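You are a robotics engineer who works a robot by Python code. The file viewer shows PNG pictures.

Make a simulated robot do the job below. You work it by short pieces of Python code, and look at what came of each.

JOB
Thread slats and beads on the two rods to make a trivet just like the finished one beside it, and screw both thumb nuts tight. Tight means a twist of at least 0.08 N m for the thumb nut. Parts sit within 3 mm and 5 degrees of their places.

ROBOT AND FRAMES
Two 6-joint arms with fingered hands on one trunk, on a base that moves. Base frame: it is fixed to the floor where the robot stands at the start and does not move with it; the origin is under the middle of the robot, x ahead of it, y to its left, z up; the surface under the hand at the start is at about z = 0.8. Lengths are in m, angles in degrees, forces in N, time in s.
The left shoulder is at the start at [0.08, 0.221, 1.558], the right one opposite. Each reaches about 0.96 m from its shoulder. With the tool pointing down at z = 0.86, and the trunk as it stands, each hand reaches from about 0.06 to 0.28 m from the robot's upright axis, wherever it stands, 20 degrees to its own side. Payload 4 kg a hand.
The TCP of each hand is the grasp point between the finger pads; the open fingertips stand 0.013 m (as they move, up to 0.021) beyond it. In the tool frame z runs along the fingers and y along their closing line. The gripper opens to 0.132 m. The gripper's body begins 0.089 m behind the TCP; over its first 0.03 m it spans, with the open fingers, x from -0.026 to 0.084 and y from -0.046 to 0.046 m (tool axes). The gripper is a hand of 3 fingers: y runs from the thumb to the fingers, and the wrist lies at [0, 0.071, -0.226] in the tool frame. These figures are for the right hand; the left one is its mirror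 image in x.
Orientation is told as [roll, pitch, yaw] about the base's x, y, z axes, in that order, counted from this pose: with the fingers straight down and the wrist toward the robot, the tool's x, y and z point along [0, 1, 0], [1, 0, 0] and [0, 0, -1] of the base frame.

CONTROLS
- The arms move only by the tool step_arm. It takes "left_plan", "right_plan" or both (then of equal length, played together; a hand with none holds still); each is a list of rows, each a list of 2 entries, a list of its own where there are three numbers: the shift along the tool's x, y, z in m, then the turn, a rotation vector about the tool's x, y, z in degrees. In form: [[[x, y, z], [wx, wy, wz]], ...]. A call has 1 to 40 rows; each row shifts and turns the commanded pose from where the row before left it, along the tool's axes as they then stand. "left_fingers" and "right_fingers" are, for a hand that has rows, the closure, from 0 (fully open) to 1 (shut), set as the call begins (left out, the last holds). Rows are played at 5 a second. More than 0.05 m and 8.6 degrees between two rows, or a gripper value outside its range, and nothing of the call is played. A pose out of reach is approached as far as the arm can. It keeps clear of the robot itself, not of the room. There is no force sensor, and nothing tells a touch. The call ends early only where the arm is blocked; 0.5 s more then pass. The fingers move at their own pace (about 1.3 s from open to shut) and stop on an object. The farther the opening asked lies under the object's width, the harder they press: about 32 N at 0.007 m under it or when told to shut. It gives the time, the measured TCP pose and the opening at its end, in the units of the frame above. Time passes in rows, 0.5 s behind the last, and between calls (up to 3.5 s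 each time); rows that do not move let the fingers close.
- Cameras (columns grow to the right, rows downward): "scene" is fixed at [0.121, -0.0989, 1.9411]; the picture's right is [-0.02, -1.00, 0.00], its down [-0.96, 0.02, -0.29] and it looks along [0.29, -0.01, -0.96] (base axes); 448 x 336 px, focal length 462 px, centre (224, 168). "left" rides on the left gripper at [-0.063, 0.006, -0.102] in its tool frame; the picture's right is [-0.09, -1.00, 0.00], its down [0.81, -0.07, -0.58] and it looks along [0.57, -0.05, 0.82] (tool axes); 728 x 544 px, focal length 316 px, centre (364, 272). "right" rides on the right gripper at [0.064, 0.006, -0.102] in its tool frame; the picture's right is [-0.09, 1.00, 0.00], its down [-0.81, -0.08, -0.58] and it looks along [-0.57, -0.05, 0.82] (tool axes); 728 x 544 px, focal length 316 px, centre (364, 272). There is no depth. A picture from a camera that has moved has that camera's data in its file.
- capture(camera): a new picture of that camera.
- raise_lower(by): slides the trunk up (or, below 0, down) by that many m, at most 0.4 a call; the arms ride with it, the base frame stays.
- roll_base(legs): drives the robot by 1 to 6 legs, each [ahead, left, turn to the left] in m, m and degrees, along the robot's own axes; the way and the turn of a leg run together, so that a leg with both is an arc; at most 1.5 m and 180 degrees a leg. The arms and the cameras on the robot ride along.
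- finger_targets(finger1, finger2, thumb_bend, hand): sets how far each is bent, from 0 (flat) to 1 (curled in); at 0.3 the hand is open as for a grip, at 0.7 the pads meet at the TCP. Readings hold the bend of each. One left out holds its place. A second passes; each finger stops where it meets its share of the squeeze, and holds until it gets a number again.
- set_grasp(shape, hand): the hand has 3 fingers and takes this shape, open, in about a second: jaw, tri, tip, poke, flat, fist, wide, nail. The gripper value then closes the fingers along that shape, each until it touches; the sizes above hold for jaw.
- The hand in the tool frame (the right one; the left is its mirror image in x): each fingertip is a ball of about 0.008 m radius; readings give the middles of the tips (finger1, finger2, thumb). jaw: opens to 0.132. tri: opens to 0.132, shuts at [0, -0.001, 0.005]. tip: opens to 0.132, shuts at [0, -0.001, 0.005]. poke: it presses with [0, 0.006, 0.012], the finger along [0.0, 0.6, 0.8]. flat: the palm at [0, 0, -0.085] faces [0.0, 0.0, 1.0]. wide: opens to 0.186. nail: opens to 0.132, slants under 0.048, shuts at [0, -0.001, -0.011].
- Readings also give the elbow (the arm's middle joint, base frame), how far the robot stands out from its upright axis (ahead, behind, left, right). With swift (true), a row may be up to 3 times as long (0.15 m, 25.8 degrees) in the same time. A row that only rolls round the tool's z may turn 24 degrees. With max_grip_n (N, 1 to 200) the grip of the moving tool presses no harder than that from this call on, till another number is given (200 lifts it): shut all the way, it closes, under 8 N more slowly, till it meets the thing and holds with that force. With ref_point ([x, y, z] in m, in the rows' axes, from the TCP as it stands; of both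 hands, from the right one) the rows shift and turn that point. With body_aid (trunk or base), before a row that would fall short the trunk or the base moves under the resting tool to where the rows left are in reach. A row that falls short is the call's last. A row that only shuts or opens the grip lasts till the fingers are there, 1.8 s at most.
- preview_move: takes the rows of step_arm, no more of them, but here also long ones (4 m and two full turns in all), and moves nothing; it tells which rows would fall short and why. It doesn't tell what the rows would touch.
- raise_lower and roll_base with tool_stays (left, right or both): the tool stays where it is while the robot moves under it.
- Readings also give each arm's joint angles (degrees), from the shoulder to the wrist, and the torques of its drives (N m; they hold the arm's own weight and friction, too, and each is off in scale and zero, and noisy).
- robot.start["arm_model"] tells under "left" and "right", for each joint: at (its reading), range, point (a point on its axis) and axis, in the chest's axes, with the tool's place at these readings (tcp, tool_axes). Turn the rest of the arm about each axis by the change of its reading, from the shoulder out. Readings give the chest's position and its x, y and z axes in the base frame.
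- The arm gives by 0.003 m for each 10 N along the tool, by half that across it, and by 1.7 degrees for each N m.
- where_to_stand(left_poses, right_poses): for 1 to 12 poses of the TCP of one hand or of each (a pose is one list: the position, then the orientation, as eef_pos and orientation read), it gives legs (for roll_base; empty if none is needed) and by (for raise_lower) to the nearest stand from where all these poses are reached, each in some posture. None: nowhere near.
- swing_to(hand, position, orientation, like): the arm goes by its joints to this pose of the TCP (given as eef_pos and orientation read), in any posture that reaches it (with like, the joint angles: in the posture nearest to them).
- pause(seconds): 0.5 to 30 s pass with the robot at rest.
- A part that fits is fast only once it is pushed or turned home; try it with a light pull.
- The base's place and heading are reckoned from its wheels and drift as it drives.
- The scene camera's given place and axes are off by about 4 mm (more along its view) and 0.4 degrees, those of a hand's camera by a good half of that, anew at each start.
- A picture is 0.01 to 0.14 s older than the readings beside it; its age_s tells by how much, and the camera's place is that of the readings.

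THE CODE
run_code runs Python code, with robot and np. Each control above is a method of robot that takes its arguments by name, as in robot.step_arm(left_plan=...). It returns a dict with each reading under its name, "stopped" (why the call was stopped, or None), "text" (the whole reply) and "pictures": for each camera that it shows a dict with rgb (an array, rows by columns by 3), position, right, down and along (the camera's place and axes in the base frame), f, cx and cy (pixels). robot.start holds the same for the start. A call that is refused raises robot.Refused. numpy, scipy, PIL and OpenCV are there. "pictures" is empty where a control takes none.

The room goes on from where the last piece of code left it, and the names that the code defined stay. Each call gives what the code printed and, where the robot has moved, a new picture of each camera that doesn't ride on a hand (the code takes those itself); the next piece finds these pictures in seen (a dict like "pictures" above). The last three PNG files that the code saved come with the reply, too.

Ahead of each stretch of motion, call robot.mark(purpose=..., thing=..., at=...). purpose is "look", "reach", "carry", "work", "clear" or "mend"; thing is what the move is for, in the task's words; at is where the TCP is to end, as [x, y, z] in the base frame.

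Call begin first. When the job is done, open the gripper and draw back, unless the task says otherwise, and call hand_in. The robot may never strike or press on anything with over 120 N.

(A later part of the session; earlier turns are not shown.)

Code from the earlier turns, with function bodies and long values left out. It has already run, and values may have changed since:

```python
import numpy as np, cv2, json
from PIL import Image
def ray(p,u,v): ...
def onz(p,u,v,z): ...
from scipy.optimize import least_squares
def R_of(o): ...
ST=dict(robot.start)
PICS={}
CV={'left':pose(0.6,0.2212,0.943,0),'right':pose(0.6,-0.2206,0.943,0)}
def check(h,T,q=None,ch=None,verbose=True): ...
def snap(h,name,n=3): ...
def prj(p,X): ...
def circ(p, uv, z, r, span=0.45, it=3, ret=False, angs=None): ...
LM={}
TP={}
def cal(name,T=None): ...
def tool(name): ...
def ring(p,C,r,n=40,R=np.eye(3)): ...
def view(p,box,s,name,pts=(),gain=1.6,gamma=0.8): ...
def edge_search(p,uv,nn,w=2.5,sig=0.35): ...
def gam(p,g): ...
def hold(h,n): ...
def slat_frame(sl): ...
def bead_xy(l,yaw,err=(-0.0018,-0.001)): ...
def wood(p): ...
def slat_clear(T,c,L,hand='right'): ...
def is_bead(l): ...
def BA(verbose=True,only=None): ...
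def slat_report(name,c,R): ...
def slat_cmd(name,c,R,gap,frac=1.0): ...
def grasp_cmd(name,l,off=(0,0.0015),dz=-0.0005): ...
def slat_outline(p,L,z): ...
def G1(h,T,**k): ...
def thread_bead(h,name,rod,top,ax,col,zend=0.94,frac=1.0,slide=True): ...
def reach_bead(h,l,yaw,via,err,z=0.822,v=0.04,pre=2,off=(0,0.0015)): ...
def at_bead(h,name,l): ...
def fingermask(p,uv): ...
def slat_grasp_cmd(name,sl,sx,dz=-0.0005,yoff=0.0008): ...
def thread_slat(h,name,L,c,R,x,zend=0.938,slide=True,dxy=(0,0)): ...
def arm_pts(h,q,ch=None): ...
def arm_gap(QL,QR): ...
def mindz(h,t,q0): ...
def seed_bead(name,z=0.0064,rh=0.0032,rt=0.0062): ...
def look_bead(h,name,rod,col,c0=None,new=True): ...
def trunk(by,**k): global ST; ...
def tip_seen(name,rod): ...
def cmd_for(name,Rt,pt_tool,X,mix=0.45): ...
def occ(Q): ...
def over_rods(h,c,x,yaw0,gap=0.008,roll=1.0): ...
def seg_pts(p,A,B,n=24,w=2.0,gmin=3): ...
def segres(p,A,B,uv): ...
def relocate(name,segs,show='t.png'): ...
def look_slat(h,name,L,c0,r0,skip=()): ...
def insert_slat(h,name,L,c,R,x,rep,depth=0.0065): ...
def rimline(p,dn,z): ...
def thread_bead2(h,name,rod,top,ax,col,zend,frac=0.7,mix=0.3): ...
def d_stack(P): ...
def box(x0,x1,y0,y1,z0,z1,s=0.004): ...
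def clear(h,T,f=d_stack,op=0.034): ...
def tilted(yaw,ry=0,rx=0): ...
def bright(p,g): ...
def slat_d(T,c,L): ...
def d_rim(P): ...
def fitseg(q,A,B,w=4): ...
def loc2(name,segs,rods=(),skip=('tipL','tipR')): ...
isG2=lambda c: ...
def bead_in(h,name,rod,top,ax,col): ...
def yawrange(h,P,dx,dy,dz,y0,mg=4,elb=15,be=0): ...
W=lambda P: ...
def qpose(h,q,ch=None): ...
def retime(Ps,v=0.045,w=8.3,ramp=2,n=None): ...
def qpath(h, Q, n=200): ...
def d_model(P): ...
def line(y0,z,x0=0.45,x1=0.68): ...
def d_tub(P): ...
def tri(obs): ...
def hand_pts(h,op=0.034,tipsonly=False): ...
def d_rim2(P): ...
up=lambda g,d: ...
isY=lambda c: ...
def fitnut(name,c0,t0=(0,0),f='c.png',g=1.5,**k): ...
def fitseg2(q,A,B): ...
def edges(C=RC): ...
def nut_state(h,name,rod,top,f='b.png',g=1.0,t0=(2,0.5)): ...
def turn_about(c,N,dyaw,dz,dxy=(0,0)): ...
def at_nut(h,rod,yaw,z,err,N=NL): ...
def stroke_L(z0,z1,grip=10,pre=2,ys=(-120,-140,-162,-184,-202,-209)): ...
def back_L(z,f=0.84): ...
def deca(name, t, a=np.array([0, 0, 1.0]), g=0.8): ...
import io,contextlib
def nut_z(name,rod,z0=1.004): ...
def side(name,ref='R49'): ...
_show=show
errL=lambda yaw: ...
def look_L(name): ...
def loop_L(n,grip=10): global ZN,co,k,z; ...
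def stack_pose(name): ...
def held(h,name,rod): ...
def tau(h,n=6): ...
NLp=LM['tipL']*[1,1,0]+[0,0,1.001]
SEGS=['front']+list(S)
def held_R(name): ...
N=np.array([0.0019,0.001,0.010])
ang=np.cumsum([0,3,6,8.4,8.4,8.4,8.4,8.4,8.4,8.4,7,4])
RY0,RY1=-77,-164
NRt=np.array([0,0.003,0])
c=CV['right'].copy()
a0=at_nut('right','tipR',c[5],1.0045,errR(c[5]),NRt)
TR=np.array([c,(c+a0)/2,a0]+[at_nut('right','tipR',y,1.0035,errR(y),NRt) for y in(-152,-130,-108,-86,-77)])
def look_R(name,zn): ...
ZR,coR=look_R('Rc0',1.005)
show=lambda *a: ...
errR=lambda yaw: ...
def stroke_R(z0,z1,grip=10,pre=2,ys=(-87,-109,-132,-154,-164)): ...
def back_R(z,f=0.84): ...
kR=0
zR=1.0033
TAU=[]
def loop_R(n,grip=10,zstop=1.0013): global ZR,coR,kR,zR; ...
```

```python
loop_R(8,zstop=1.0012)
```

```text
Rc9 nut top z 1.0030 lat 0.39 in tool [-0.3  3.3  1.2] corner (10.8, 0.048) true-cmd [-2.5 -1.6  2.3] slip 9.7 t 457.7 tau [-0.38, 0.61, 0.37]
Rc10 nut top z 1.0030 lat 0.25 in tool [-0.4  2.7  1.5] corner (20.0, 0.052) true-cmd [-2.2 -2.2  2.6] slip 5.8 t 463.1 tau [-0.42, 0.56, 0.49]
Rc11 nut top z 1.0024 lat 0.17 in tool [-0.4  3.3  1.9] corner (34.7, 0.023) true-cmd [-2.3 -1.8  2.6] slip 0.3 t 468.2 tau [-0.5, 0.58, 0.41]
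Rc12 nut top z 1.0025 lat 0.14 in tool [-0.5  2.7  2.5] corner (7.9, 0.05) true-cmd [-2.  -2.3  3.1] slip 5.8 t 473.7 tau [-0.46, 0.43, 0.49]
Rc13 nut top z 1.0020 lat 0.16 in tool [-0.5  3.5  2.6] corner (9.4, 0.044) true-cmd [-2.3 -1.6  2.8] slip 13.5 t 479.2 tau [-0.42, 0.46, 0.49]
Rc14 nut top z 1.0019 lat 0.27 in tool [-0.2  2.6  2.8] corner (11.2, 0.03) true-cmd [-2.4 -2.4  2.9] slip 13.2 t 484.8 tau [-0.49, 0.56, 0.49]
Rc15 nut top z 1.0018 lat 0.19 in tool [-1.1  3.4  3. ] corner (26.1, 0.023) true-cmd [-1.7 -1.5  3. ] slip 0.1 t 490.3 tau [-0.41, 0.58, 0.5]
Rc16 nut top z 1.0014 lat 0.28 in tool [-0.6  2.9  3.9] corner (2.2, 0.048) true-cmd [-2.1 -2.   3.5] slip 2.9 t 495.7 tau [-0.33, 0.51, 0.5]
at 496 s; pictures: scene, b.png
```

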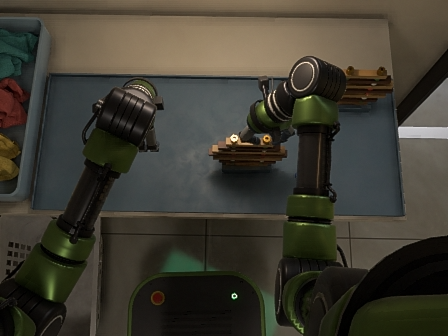

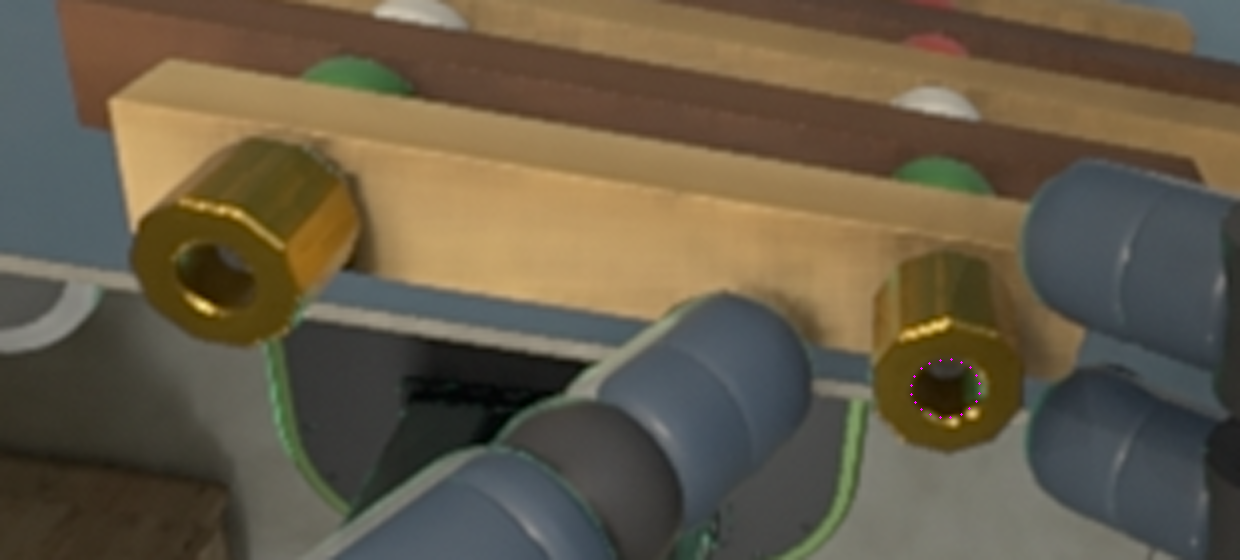

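```python
def deca2(name,X,img=None,g=1.2):
    # fit the ten-sided outline in the base frame; returns clockwise corner angle mod 36 (same zero as before)
    q=gam(bright(cal(name),g),1.2);X=np.array(X,float);cam=q['position']
    def model(x,R=0.00775):
        an=np.radians(90-x[0]+36*np.arange(11));C=X+[x[1]*1e-3,x[2]*1e-3,0];V=C+(R+x[3]*1e-3)*np.c_[np.cos(an),np.sin(an),0*an];return V
    ts=np.linspace(0.15,0.85,5)
    def pts(x):
        V=model(x);P=(V[:-1,None]*(1-ts[:,None])+V[1:,None]*ts[:,None]).reshape(-1,3);D=np.repeat(V[1:]-V[:-1],len(ts),0)
        Q=prj(q,P);t=prj(q,P+D*0.01)-Q;Nn=np.c_[t[:,1],-t[:,0]];return Q,Nn/np.linalg.norm(Nn,axis=1)[:,None]
    c1,r1,e1=circ(q,prj(q,X),X[2],0.0075,span=0.25);X=onz(q,*c1,X[2]);best=None
    for a0 in(0,9,18,27):
        x=np.array([a0,0,0,0.])
        for it in range(4):
            Q,Nn=pts(x);d,gg=edge_search(q,Q,Nn,1.5);E=Q+Nn*d[:,None];wt=np.clip(gg/8,0,1)
            s=least_squares(lambda x:np.r_[((pts(x)[0]-E)*Nn).sum(1)*wt/0.15,x[3]/0.2],x,loss='cauchy');x=s.x
        if best is None or s.cost<best[0]:best=(s.cost,x)
    if img: c=c1.astype(int);view(PICS[name],(c[0]-32,c[1]-40,c[0]+32,c[1]+28),12,img,[prj(q,model(best[1]))],gain=1.3)
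    return round(best[1][0]%36,1),round(best[0],1)
print('L:',[(n_,deca2(n_,NLp)) for n_ in('La14','La15','Lb3','R51','R52','R53','Rc0','Rc4','Rc8','Rc12','Rc16')])
zs=[1.005,1.005,1.0049,1.0046,1.0044,1.0041,1.0039,1.0037,1.0033,1.003,1.003,1.0024,1.0025,1.002,1.0019,1.0018,1.0014]
cs=[deca2('Rc%d'%i,LM['tipR']*[1,1,0]+[0,0,zs[i]])[0] for i in range(17)];print(cs,((87-np.diff(cs)+9)%36-9).round(1))
deca2('Rc16',NLp,'a.png');deca2('Lb3',NLp,'b.png');deca2('Rc16',LM['tipR']*[1,1,0]+[0,0,1.0014],'c.png')
```

```text
L: [('La14', (np.float64(24.4), np.float64(13.0))), ('La15', (np.float64(27.4), np.float64(15.7))), ('Lb3', (np.float64(7.0), np.float64(33.8))), ('R51', (np.float64(3.9), np.float64(39.1))), ('R52', (np.float64(5.2), np.float64(42.2))), ('R53', (np.float64(29.9), np.float64(39.7))), ('Rc0', (np.float64(5.0), np.float64(31.5))), ('Rc4', (np.float64(5.7), np.float64(33.8))), ('Rc8', (np.float64(4.3), np.float64(35.9))), ('Rc12', (np.float64(5.9), np.float64(38.5))), ('Rc16', (np.float64(6.3), np.float64(34.5)))]
[np.float64(24.7), np.float64(4.9), np.float64(12.1), np.float64(24.5), np.float64(3.2), np.float64(11.2), np.float64(18.8), np.float64(34.0), np.float64(8.8), np.float64(16.5), np.float64(25.0), np.float64(3.9), np.float64(13.9), np.float64(13.1), np.float64(18.8), np.float64(33.3), np.float64(8.9)] [-1.2  7.8  2.6  0.3  7.   7.4 -0.2  4.2  7.3  6.5  0.1  5.  15.8  9.3  0.5  3.4]
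at 496 s; pictures: a.png, b.png, c.png
```

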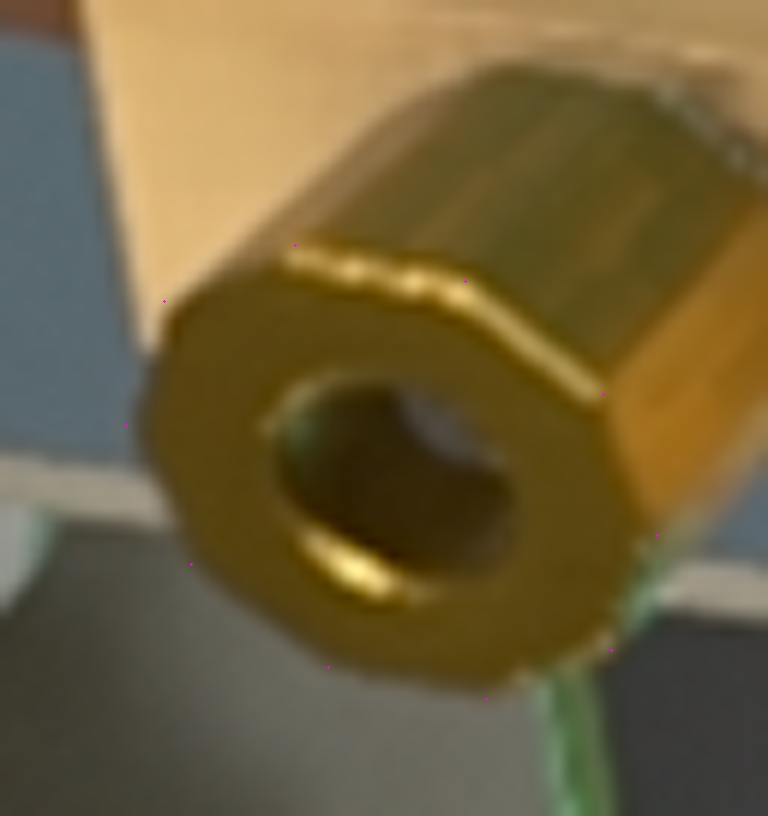

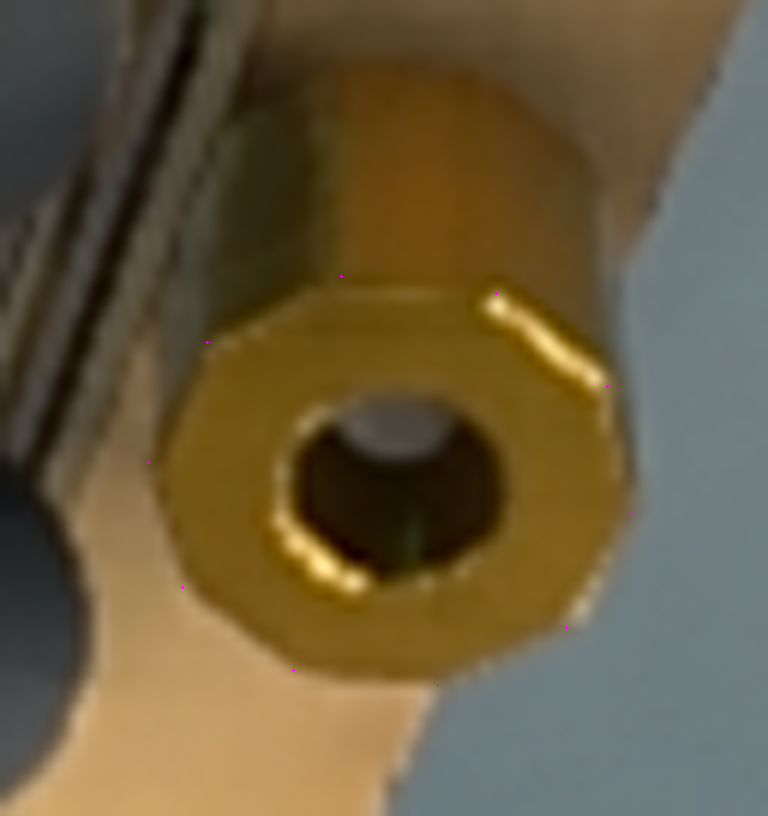

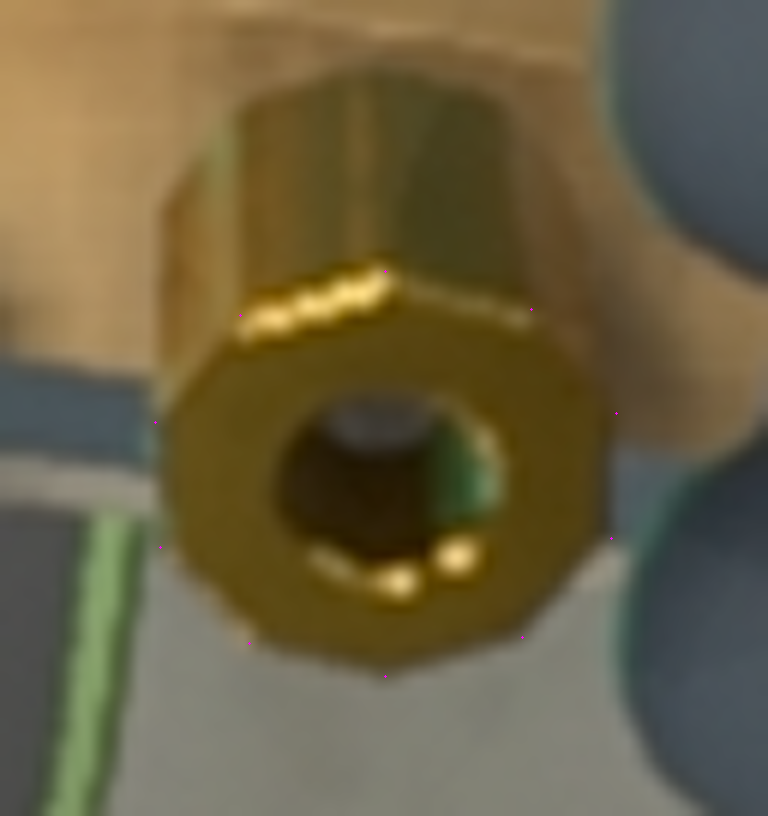

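```python
wc=cs[-1];zR=1.0008
def one_R(grip=10):
    global kR,ZR,wc
    stroke_R(CV['right'][2] if CV['right'][2]<1.0012 else zR,zR,grip);tau=ST['right_joint torques'][4:];tips=np.array(ST['right_fingertips'])[:,1];back_R(zR);kR+=1
    ZR,c2=look_R('Rc%d'%kR,ZR);w2=deca2('Rc%d'%kR,LM['tipR']*[1,1,0]+[0,0,ZR],'c.png')[0];d=(w2-wc+9)%36-9;wc=w2
    print('\n   world',w2,'turned mod 36: %.1f'%d,'tau',tau,'tips',tips,'t',ST['time']);return d
CV0=CV['right'].copy();CV0[2]=zR
def stroke_R(z0,z1,grip=10,pre=2,ys=(-87,-109,-132,-154,-164)):
    c=CV['right'].copy();c[2]=z0
    G1('right',np.r_[[c]*pre,[at_nut('right','tipR',y,z0+(z1-z0)*(y-RY0)/(RY1-RY0),errR(y),NRt) for y in ys]],f=1.0,max_grip_n=grip)
for i in range(2):
    d=one_R()
    if d<4 or d>18: break
```

```text
Rc17 nut top z 1.0013 lat 0.16 in tool [-0.9  3.4  2.7] corner (6.5, 0.045) true-cmd [-1.8 -1.5  3.2] 
   world 10.8 turned mod 36: 1.9 tau [-0.5, 0.54, 0.58] tips [ 0.0061  0.0139 -0.0091] t 500.8
at 501 s; pictures: scene, b.png, c.png
```

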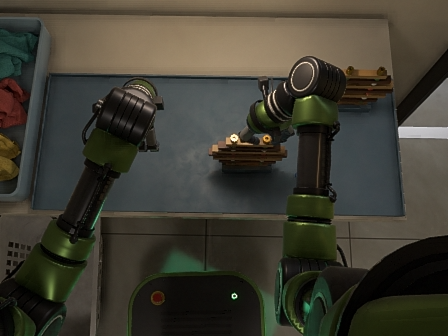

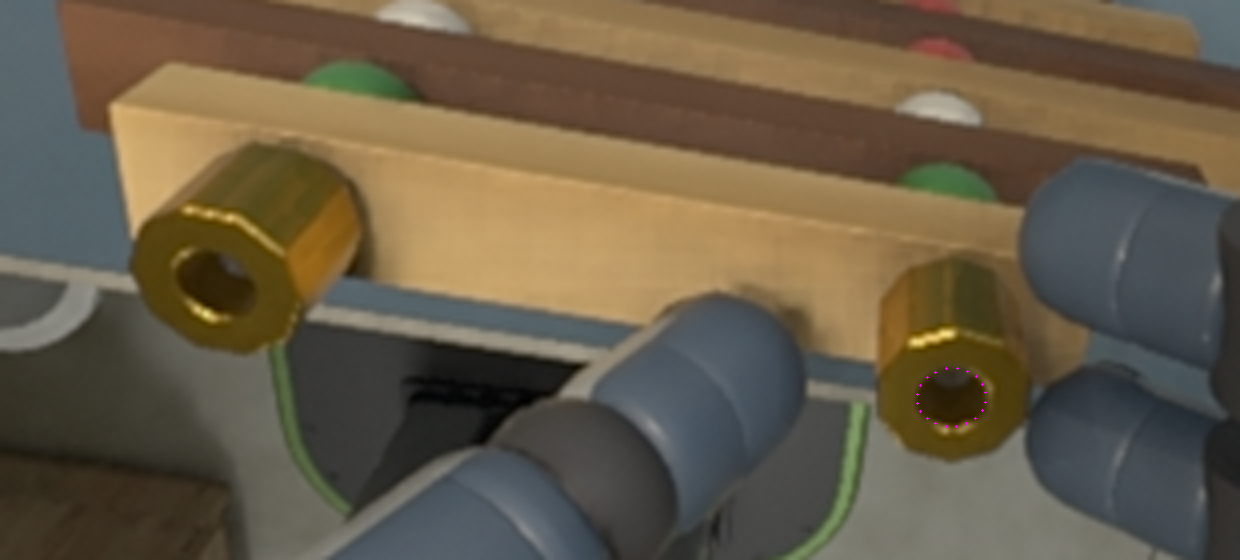

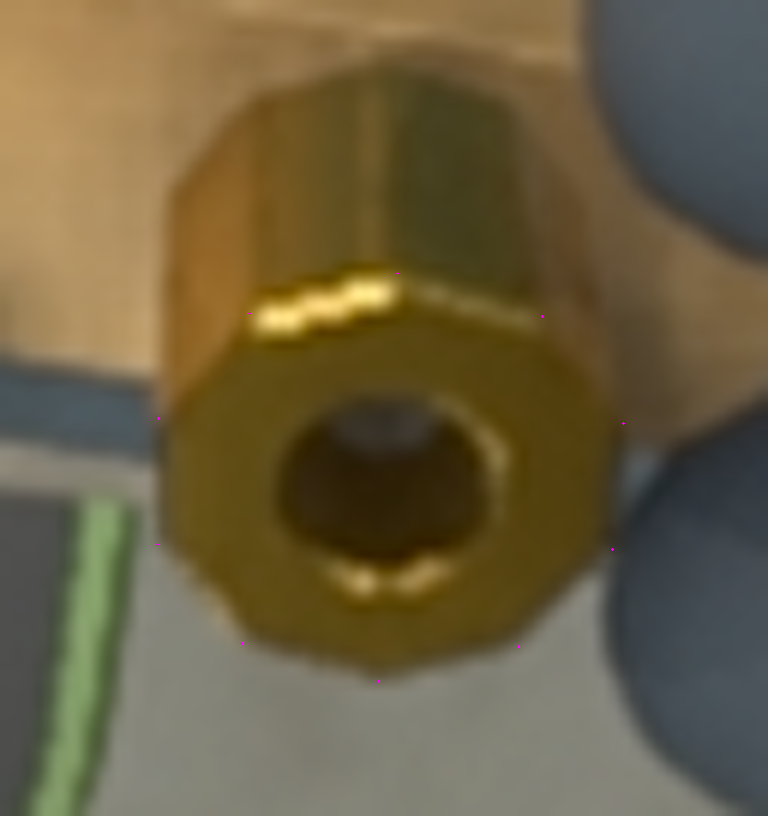

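```python
show=_show
c=CV['right'].copy();c[:3]+=R_of(c[3:])@[0.0002,0.0002,0];c[2]=1.0002;N=np.array([-0.001,0.0035,0])
TR=np.array([c,c,c]+[turn_about(c,N,-a,0) for a in(5,12,19,25,28)])
G1('right',TR,f=1.0,max_grip_n=20)
def held2(name):
    snap('right',name,4)
    with contextlib.redirect_stdout(io.StringIO()): T=loc2(name,SEGS)
    q=gam(tool(name),1.3);c1,r1,e1=circ(q,prj(q,np.array([-0.001,0.004,0.0025])),0.0025,0.0075,span=0.3);c2,r2,e2=circ(q,c1,0.0025,0.0034,span=0.3);tt=onz(q,*c2,0.0025)
    print(name,'nut in tool',(tt*1e3).round(1),'world corner',deca2(name,T[0]+T[1]@tt,'c.png'),'tips',np.array(ST['right_fingertips'])[:,1].round(4),'tau',ST['right_joint torques'])
    view(PICS[name],(150,130,450,340),4,'b.png',gain=1.2)
held2('Rd1')
```

```text
right cmd [   0.4642   -0.1927    1.0002    0.        0.     -105.    ] err mm [-1.6 -2.1  1.8] deg [-0.   0.2 -0.1] w 0.0061 q [6.4, -2.4, 0.0, 102.4, 39.4, -92.3, 103.0]
t 503.8 chest [0.0033, -0.0005, 1.5818] stopped None
Rd1 nut in tool [-1.9  3.3  2.5] world corner (np.float64(13.0), np.float64(31.5)) tips [ 0.0065  0.0114 -0.0099] tau [0.87, 8.68, -1.77, 6.53, -0.04, 0.38, 0.4]
at 504 s; pictures: scene, c.png, b.png
```

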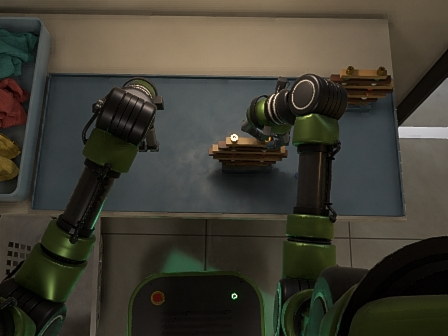

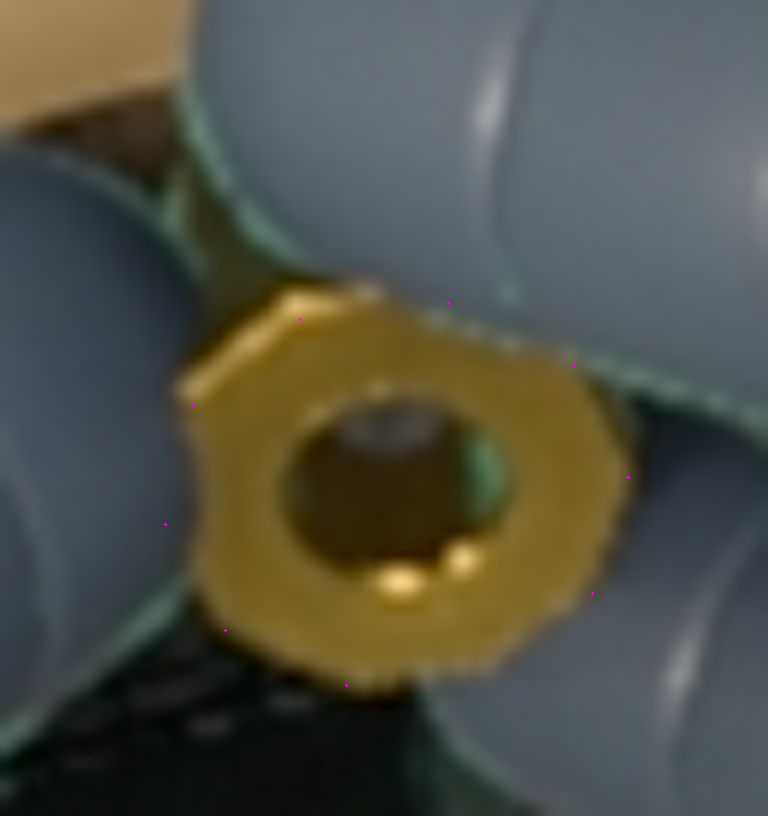

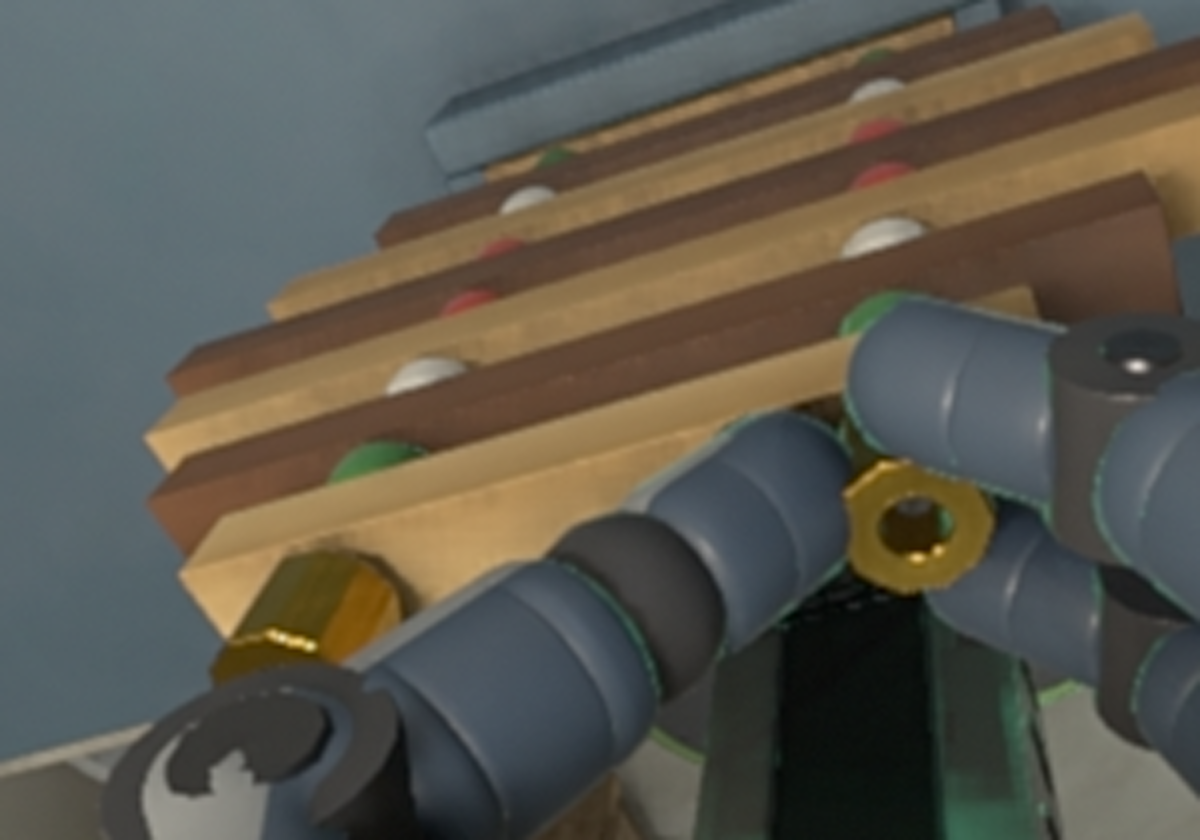

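```python
c=CV['right'].copy();N=np.array([-0.002,0.0033,0])
G1('right',np.array([turn_about(c,N,-a,0) for a in(4,10,16,20,22)]))
held2('Rd2');Image.open('b.png').save('a.png');o0=np.array(ST['right_orientation']);t0=np.array(ST['right_joint torques'])
G1('right',hold('right',2),f=0.78)
held2('Rd3');print('d tau',(t0-ST['right_joint torques']).round(2),'d ori',(o0-ST['right_orientation']).round(2))
```

```text
right cmd [   0.465    -0.1939    1.0002    0.        0.     -127.    ] err mm [-0.3 -1.6  1.9] deg [ 0.1 -0.1  0.1] w 0.006 q [5.1, -6.2, 0.0, 106.3, 33.9, -78.5, 121.3]
t 505.4 chest [0.0032, -0.0005, 1.5818] stopped None
Rd2 nut in tool [-2.   5.3  2.5] world corner (np.float64(14.3), np.float64(37.3)) tips [ 0.0031  0.0133 -0.0079] tau [1.13, 8.13, -1.95, 7.28, -0.25, 0.54, 0.32]
right cmd [   0.465    -0.1939    1.0002    0.        0.     -127.    ] err mm [ 0.  -1.1  3.8] deg [ 0.  -0.1  0.1] w 0.0295 q [5.2, -6.2, 0.0, 106.5, 33.9, -78.5, 121.3]
t 506.8 chest [0.0033, -0.0005, 1.5818] stopped None
Rd3 nut in tool [-1.9  3.6  2.5] world corner (np.float64(14.1), np.float64(26.9)) tips [ 0.0223  0.0231 -0.0226] tau [2.06, 6.99, -1.03, 6.01, -0.08, 0.14, 0.39]
d tau [-0.93  1.14 -0.92  1.27 -0.17  0.4  -0.07] d ori [-0.1  0.   0. ]
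at 507 s; pictures: scene, a.png, c.png, b.png
```

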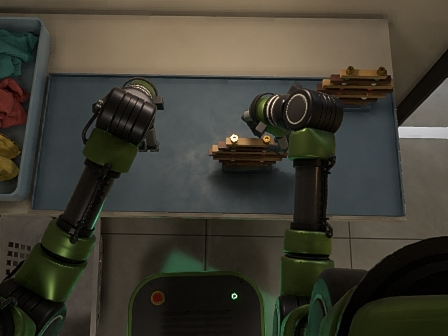

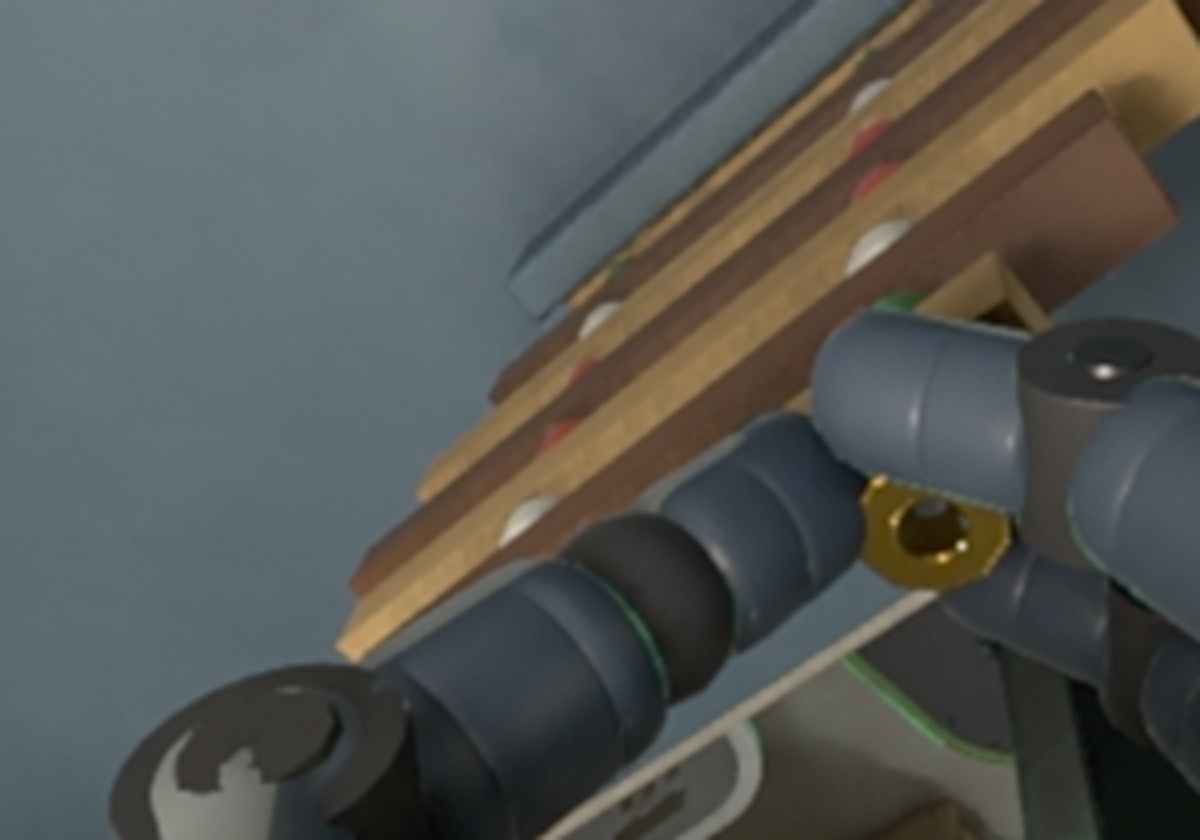

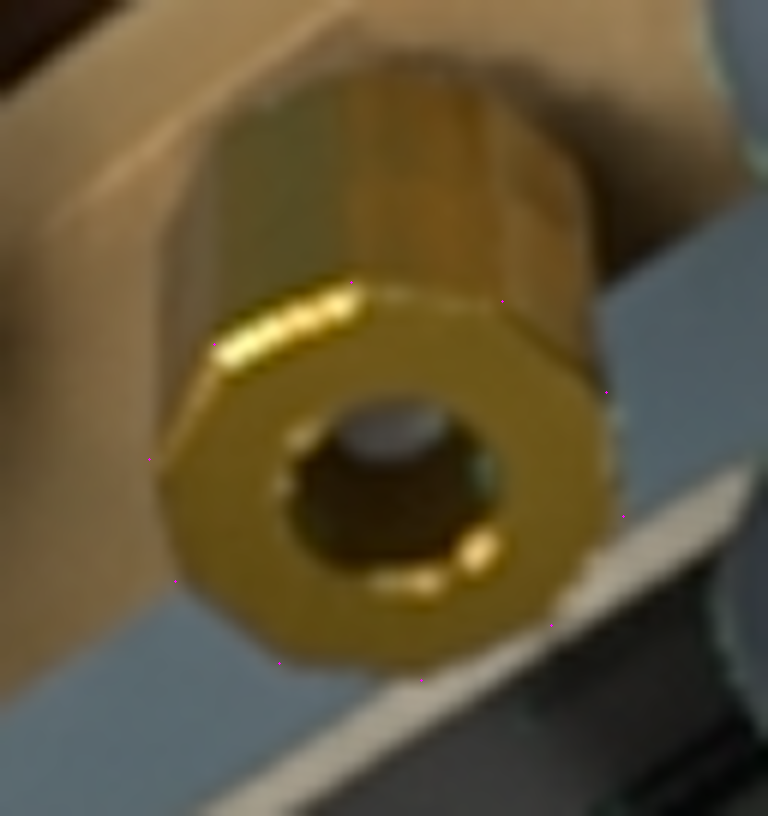

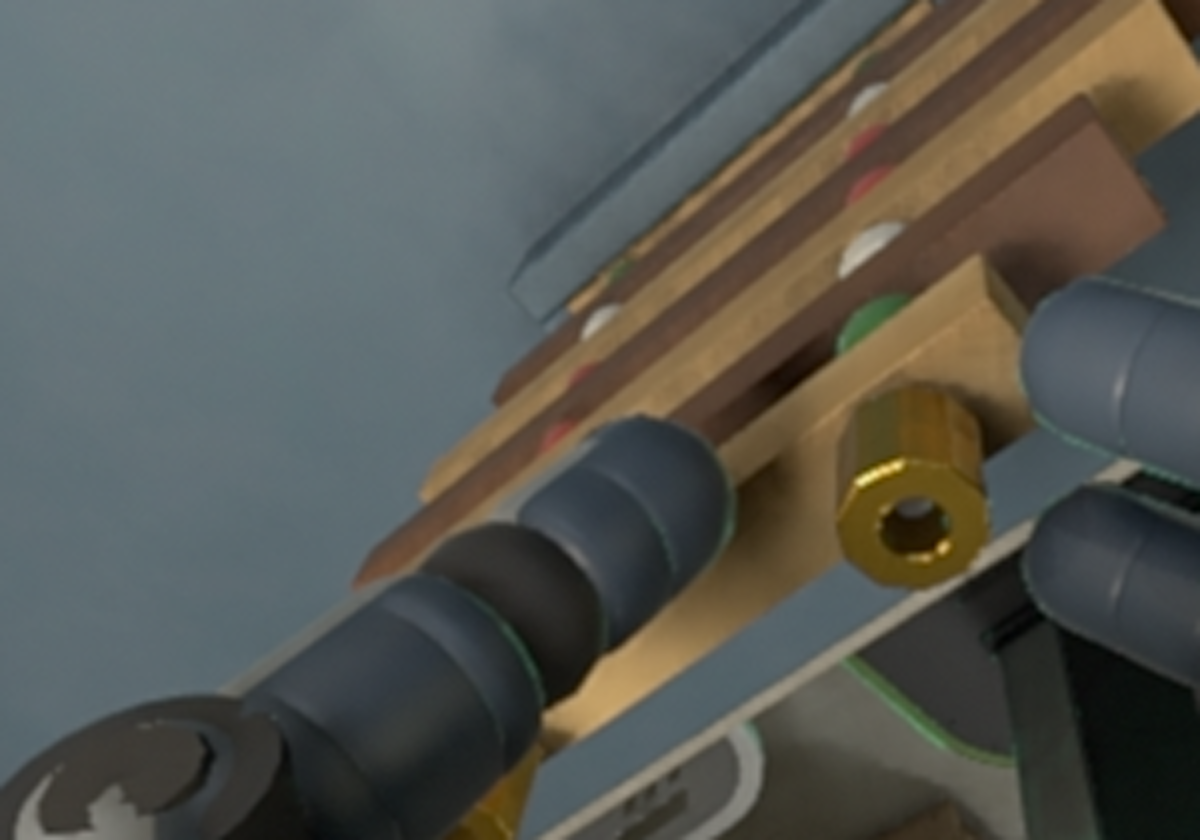

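```python
T=TP['Rd3'];q=gam(cal('Rd3'),1.3);uv=prj(q,LM['tipR']*[1,1,0]+[0,0,1.001]);c1,r1,e1=circ(q,uv,1.001,0.0075,span=0.3);c2,r2,e2=circ(q,c1,1.001,0.0034,span=0.3)
tt=T[1].T@(onz(q,*c2,1.001)-T[0]);print('nut in tool',tt*1e3,'TCP',T[0])
c=CV['right'].copy();c[:3]+=R_of(c[3:])@[tt[0]-0.0016,tt[1]-0.0033,0];N=np.array([0.0012,0.0035,0])
b=turn_about(c,N,8,0)
TR=np.array([(CV['right']+b)/2,b]);G1('right',TR)
held2('Rd4')
```

```text
nut in tool [-1.7722  3.6296  2.3597] TCP [ 0.4642 -0.1953  1.0034]
right cmd [   0.4616   -0.192     1.0002    0.        0.     -119.    ] err mm [-0.4 -1.7  3.1] deg [ 0.1 -0.2 -0.1] w 0.0293 q [5.6, -5.4, 0.0, 105.7, 36.4, -83.2, 114.5]
t 507.8 chest [0.0034, -0.0006, 1.5818] stopped None
Rd4 nut in tool [1.3 3.9 2.5] world corner (np.float64(13.9), np.float64(26.3)) tips [ 0.0226  0.0231 -0.0226] tau [1.59, 7.6, -0.52, 6.26, 0.02, 0.03, 0.41]
at 508 s; pictures: scene, c.png, b.png
```

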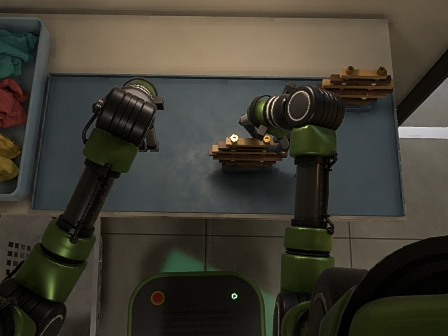

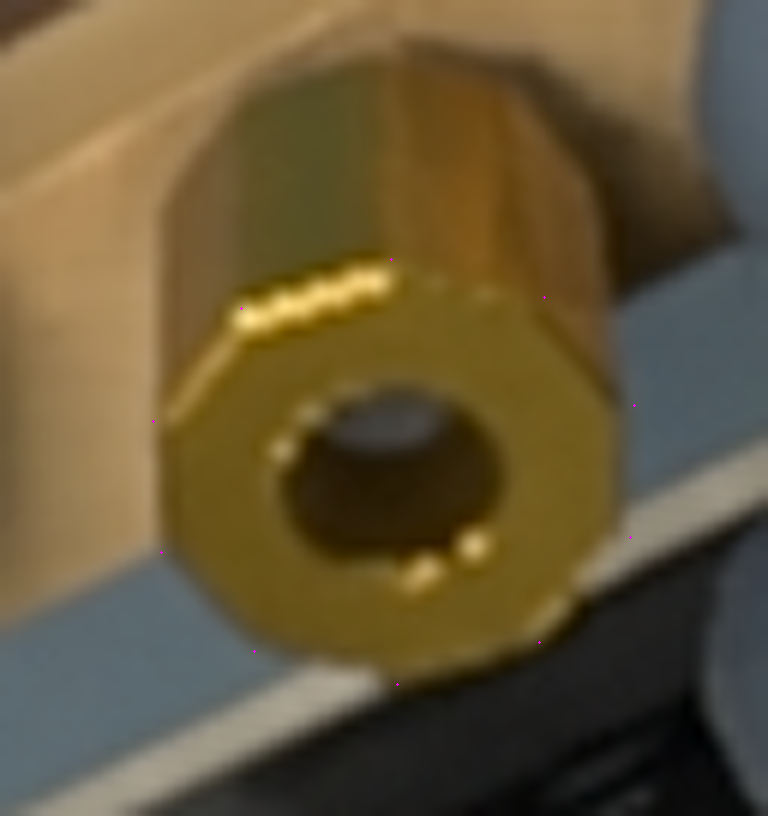

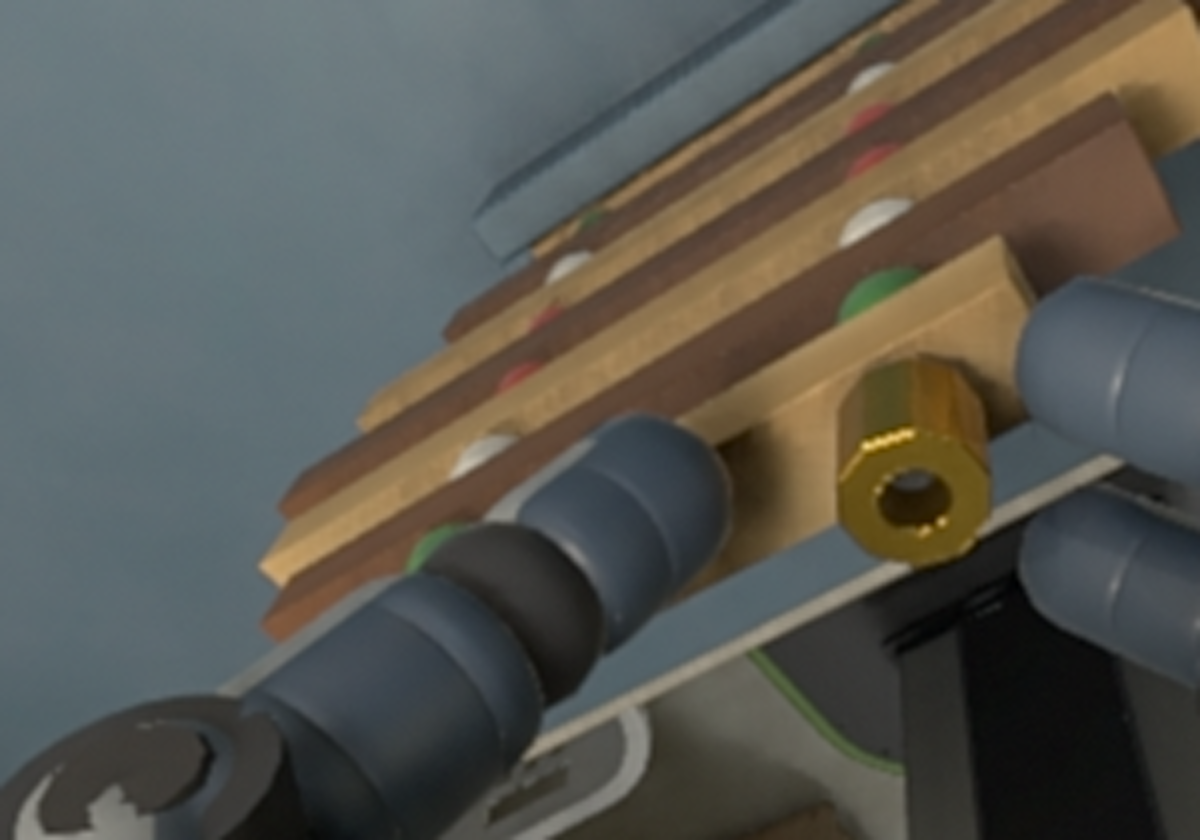

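```python
import inspect
print(CV)
try:
    print(held2('Rd5'))
except Exception as e:
    import traceback; traceback.print_exc()
```

```text
{'left': array([   0.475,    0.045,    1.05 ,    0.   ,    0.   , -180.   ]), 'right': array([   0.4616,   -0.192 ,    1.0002,    0.    ,    0.    , -119.    ])}
Rd5 nut in tool [1.3 3.9 2.5] world corner (np.float64(14.3), np.float64(25.2)) tips [ 0.0226  0.0231 -0.0226] tau [1.59, 7.6, -0.52, 6.26, 0.02, 0.03, 0.41]
None
at 508 s; pictures: c.png, b.png
```

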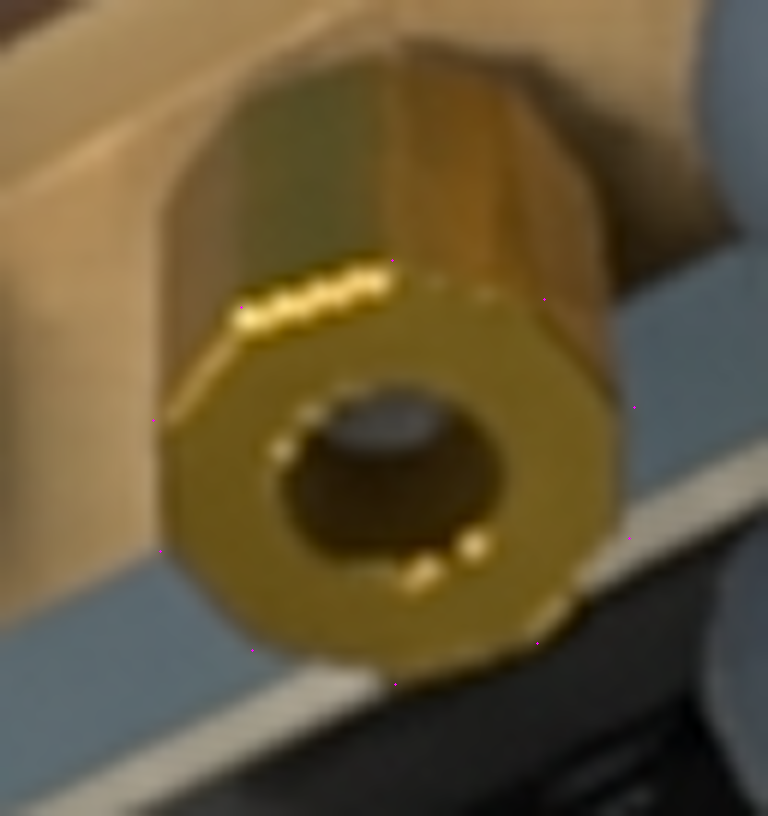

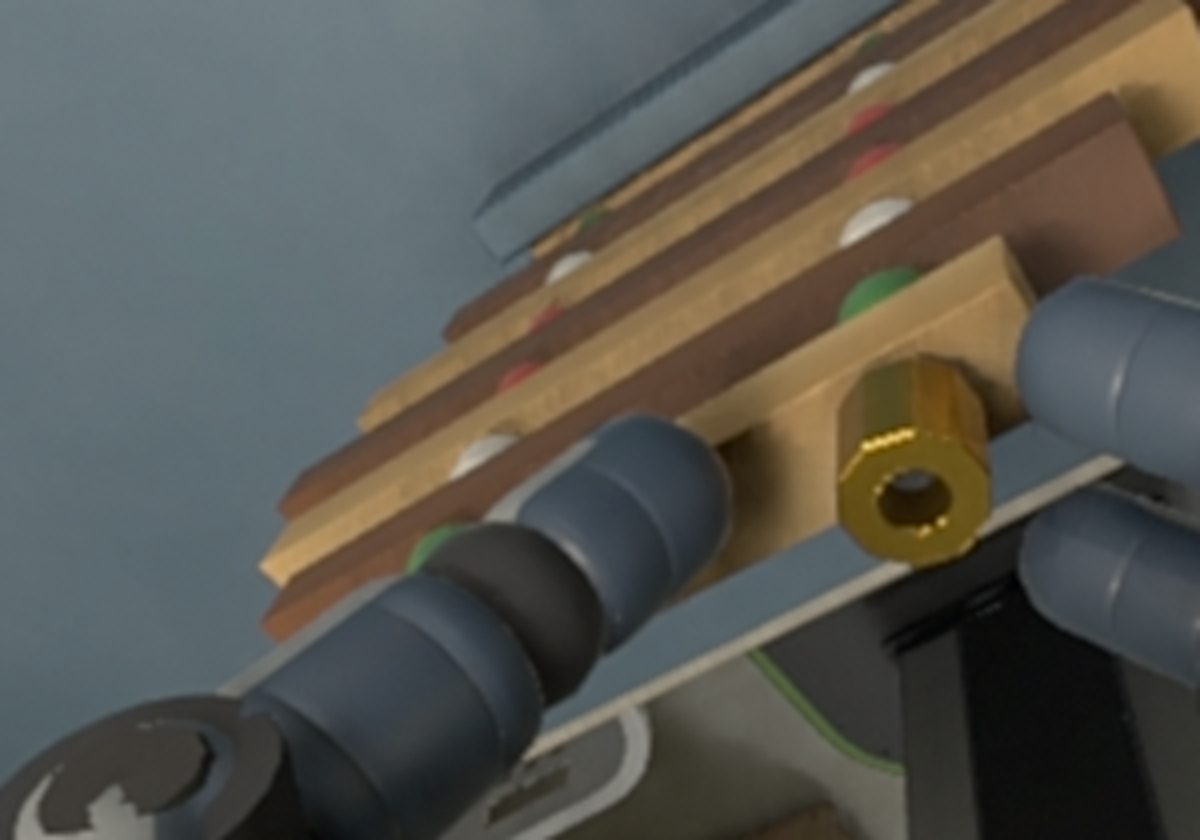

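```python
c=CV['right'].copy();N=np.array([0.0012,0.0035,0])
T=np.array([c,c,c]+[turn_about(c,N,-a,0) for a in(5,12,19,25,30)])
robot.mark(purpose='work',thing='thumb nut',at=[float(v) for v in T[-1][:3]])
r=G1('right',T,f=1.0,max_grip_n=21)
held2('Rd6')
print(CV['right'],ST['right_eef_pos'],ST['right_orientation'])
```

```text
right cmd [   0.4633   -0.1929    1.0002    0.        0.     -149.    ] err mm [-0.6 -0.3  2. ] deg [0.  0.1 0.4] w 0.0051 q [1.8, -9.2, 0.0, 109.4, 22.4, -66.9, 144.2]
t 510.8 chest [0.0034, -0.0005, 1.5817] stopped None
Rd6 nut in tool [0.5 5.4 2.5] world corner (np.float64(26.0), np.float64(39.3)) tips [ 0.0123  0.0068 -0.0077] tau [1.15, 5.43, -1.54, 6.94, -0.47, 0.51, 0.54]
[   0.4633   -0.1929    1.0002    0.        0.     -149.    ] [0.4627, -0.1932, 1.0022] [-0.1, -0.1, -148.6]
at 511 s; pictures: scene, c.png, b.png
```

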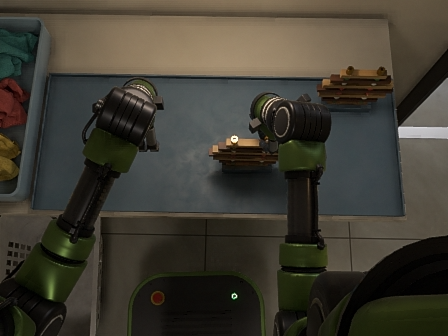

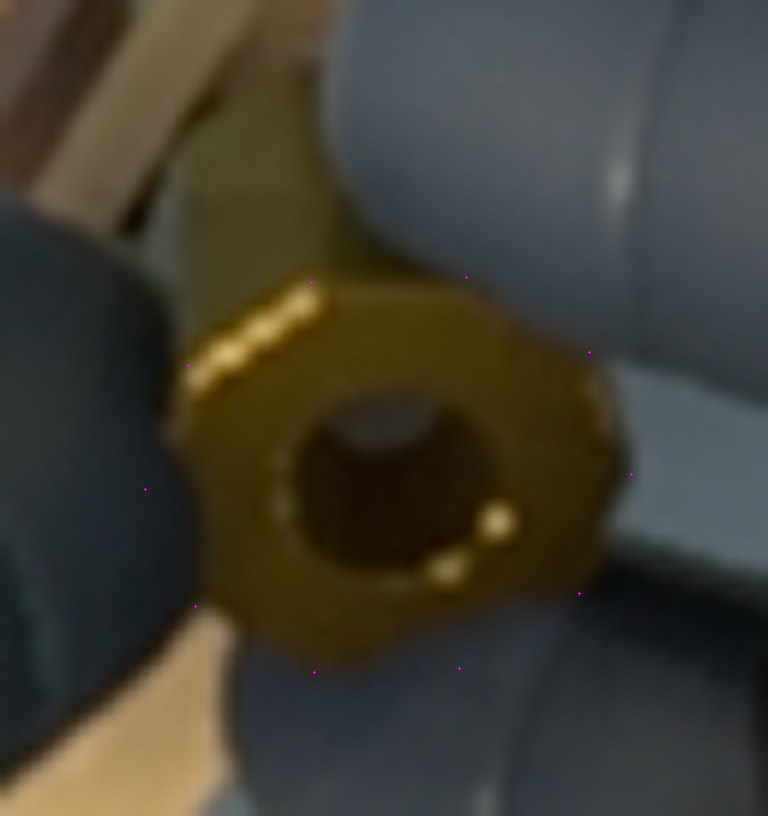

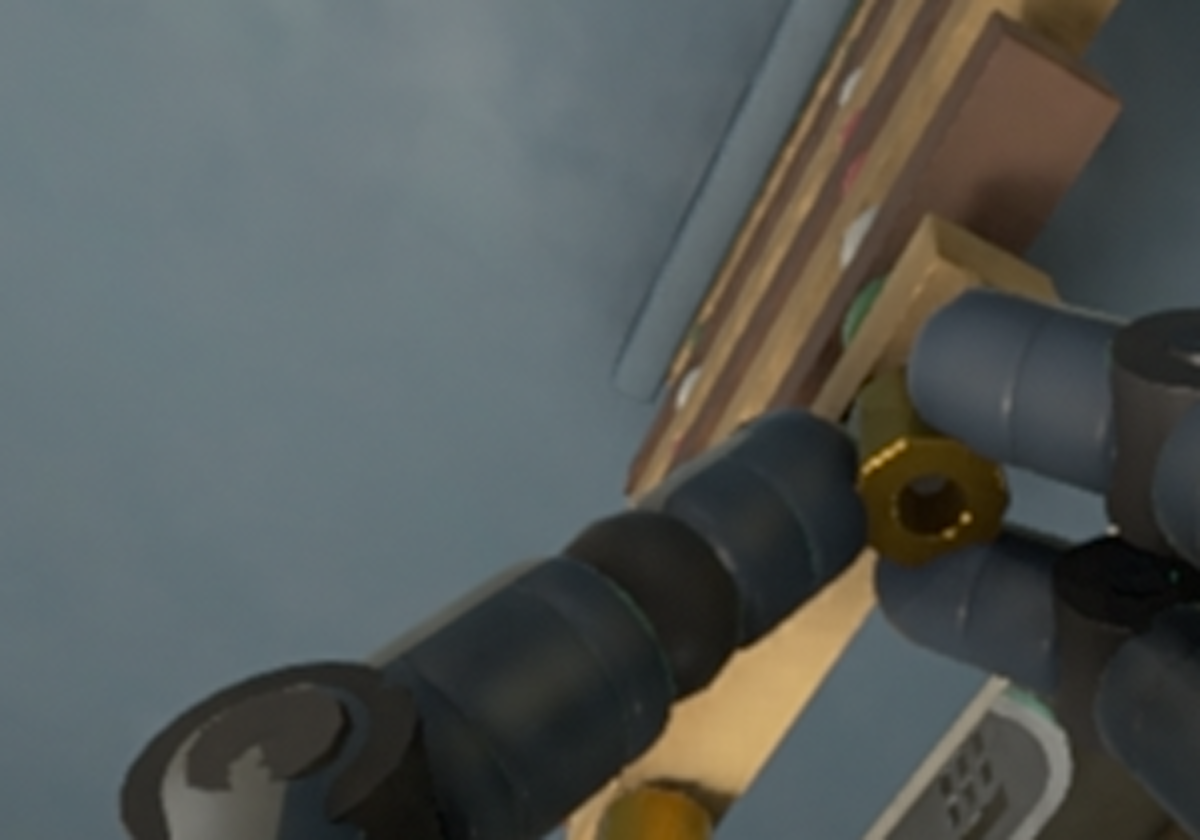

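```python
c=CV['right'].copy()
robot.mark(purpose='clear',thing='thumb nut',at=[float(v) for v in c[:3]])
r=G1('right',np.array([c,c]),f=0.76)
held2('Rd7')
print(CV['right'],ST['right_eef_pos'],ST['right_orientation'])
```

```text
right cmd [   0.4633   -0.1929    1.0002    0.        0.     -149.    ] err mm [-0.7 -0.4  2.3] deg [0.  0.  0.1] w 0.0329 q [1.7, -9.3, 0.0, 109.5, 22.3, -66.7, 144.4]
t 512.4 chest [0.0031, -0.0005, 1.5818] stopped None
Rd7 nut in tool [1.7 2.5 2.5] world corner (np.float64(24.0), np.float64(25.9)) tips [ 0.0242  0.024  -0.0247] tau [1.0, 6.65, -0.99, 6.45, -0.3, 0.43, 0.34]
[   0.4633   -0.1929    1.0002    0.        0.     -149.    ] [0.4626, -0.1933, 1.0025] [0.0, 0.0, -148.9]
at 512 s; pictures: scene, c.png, b.png
```

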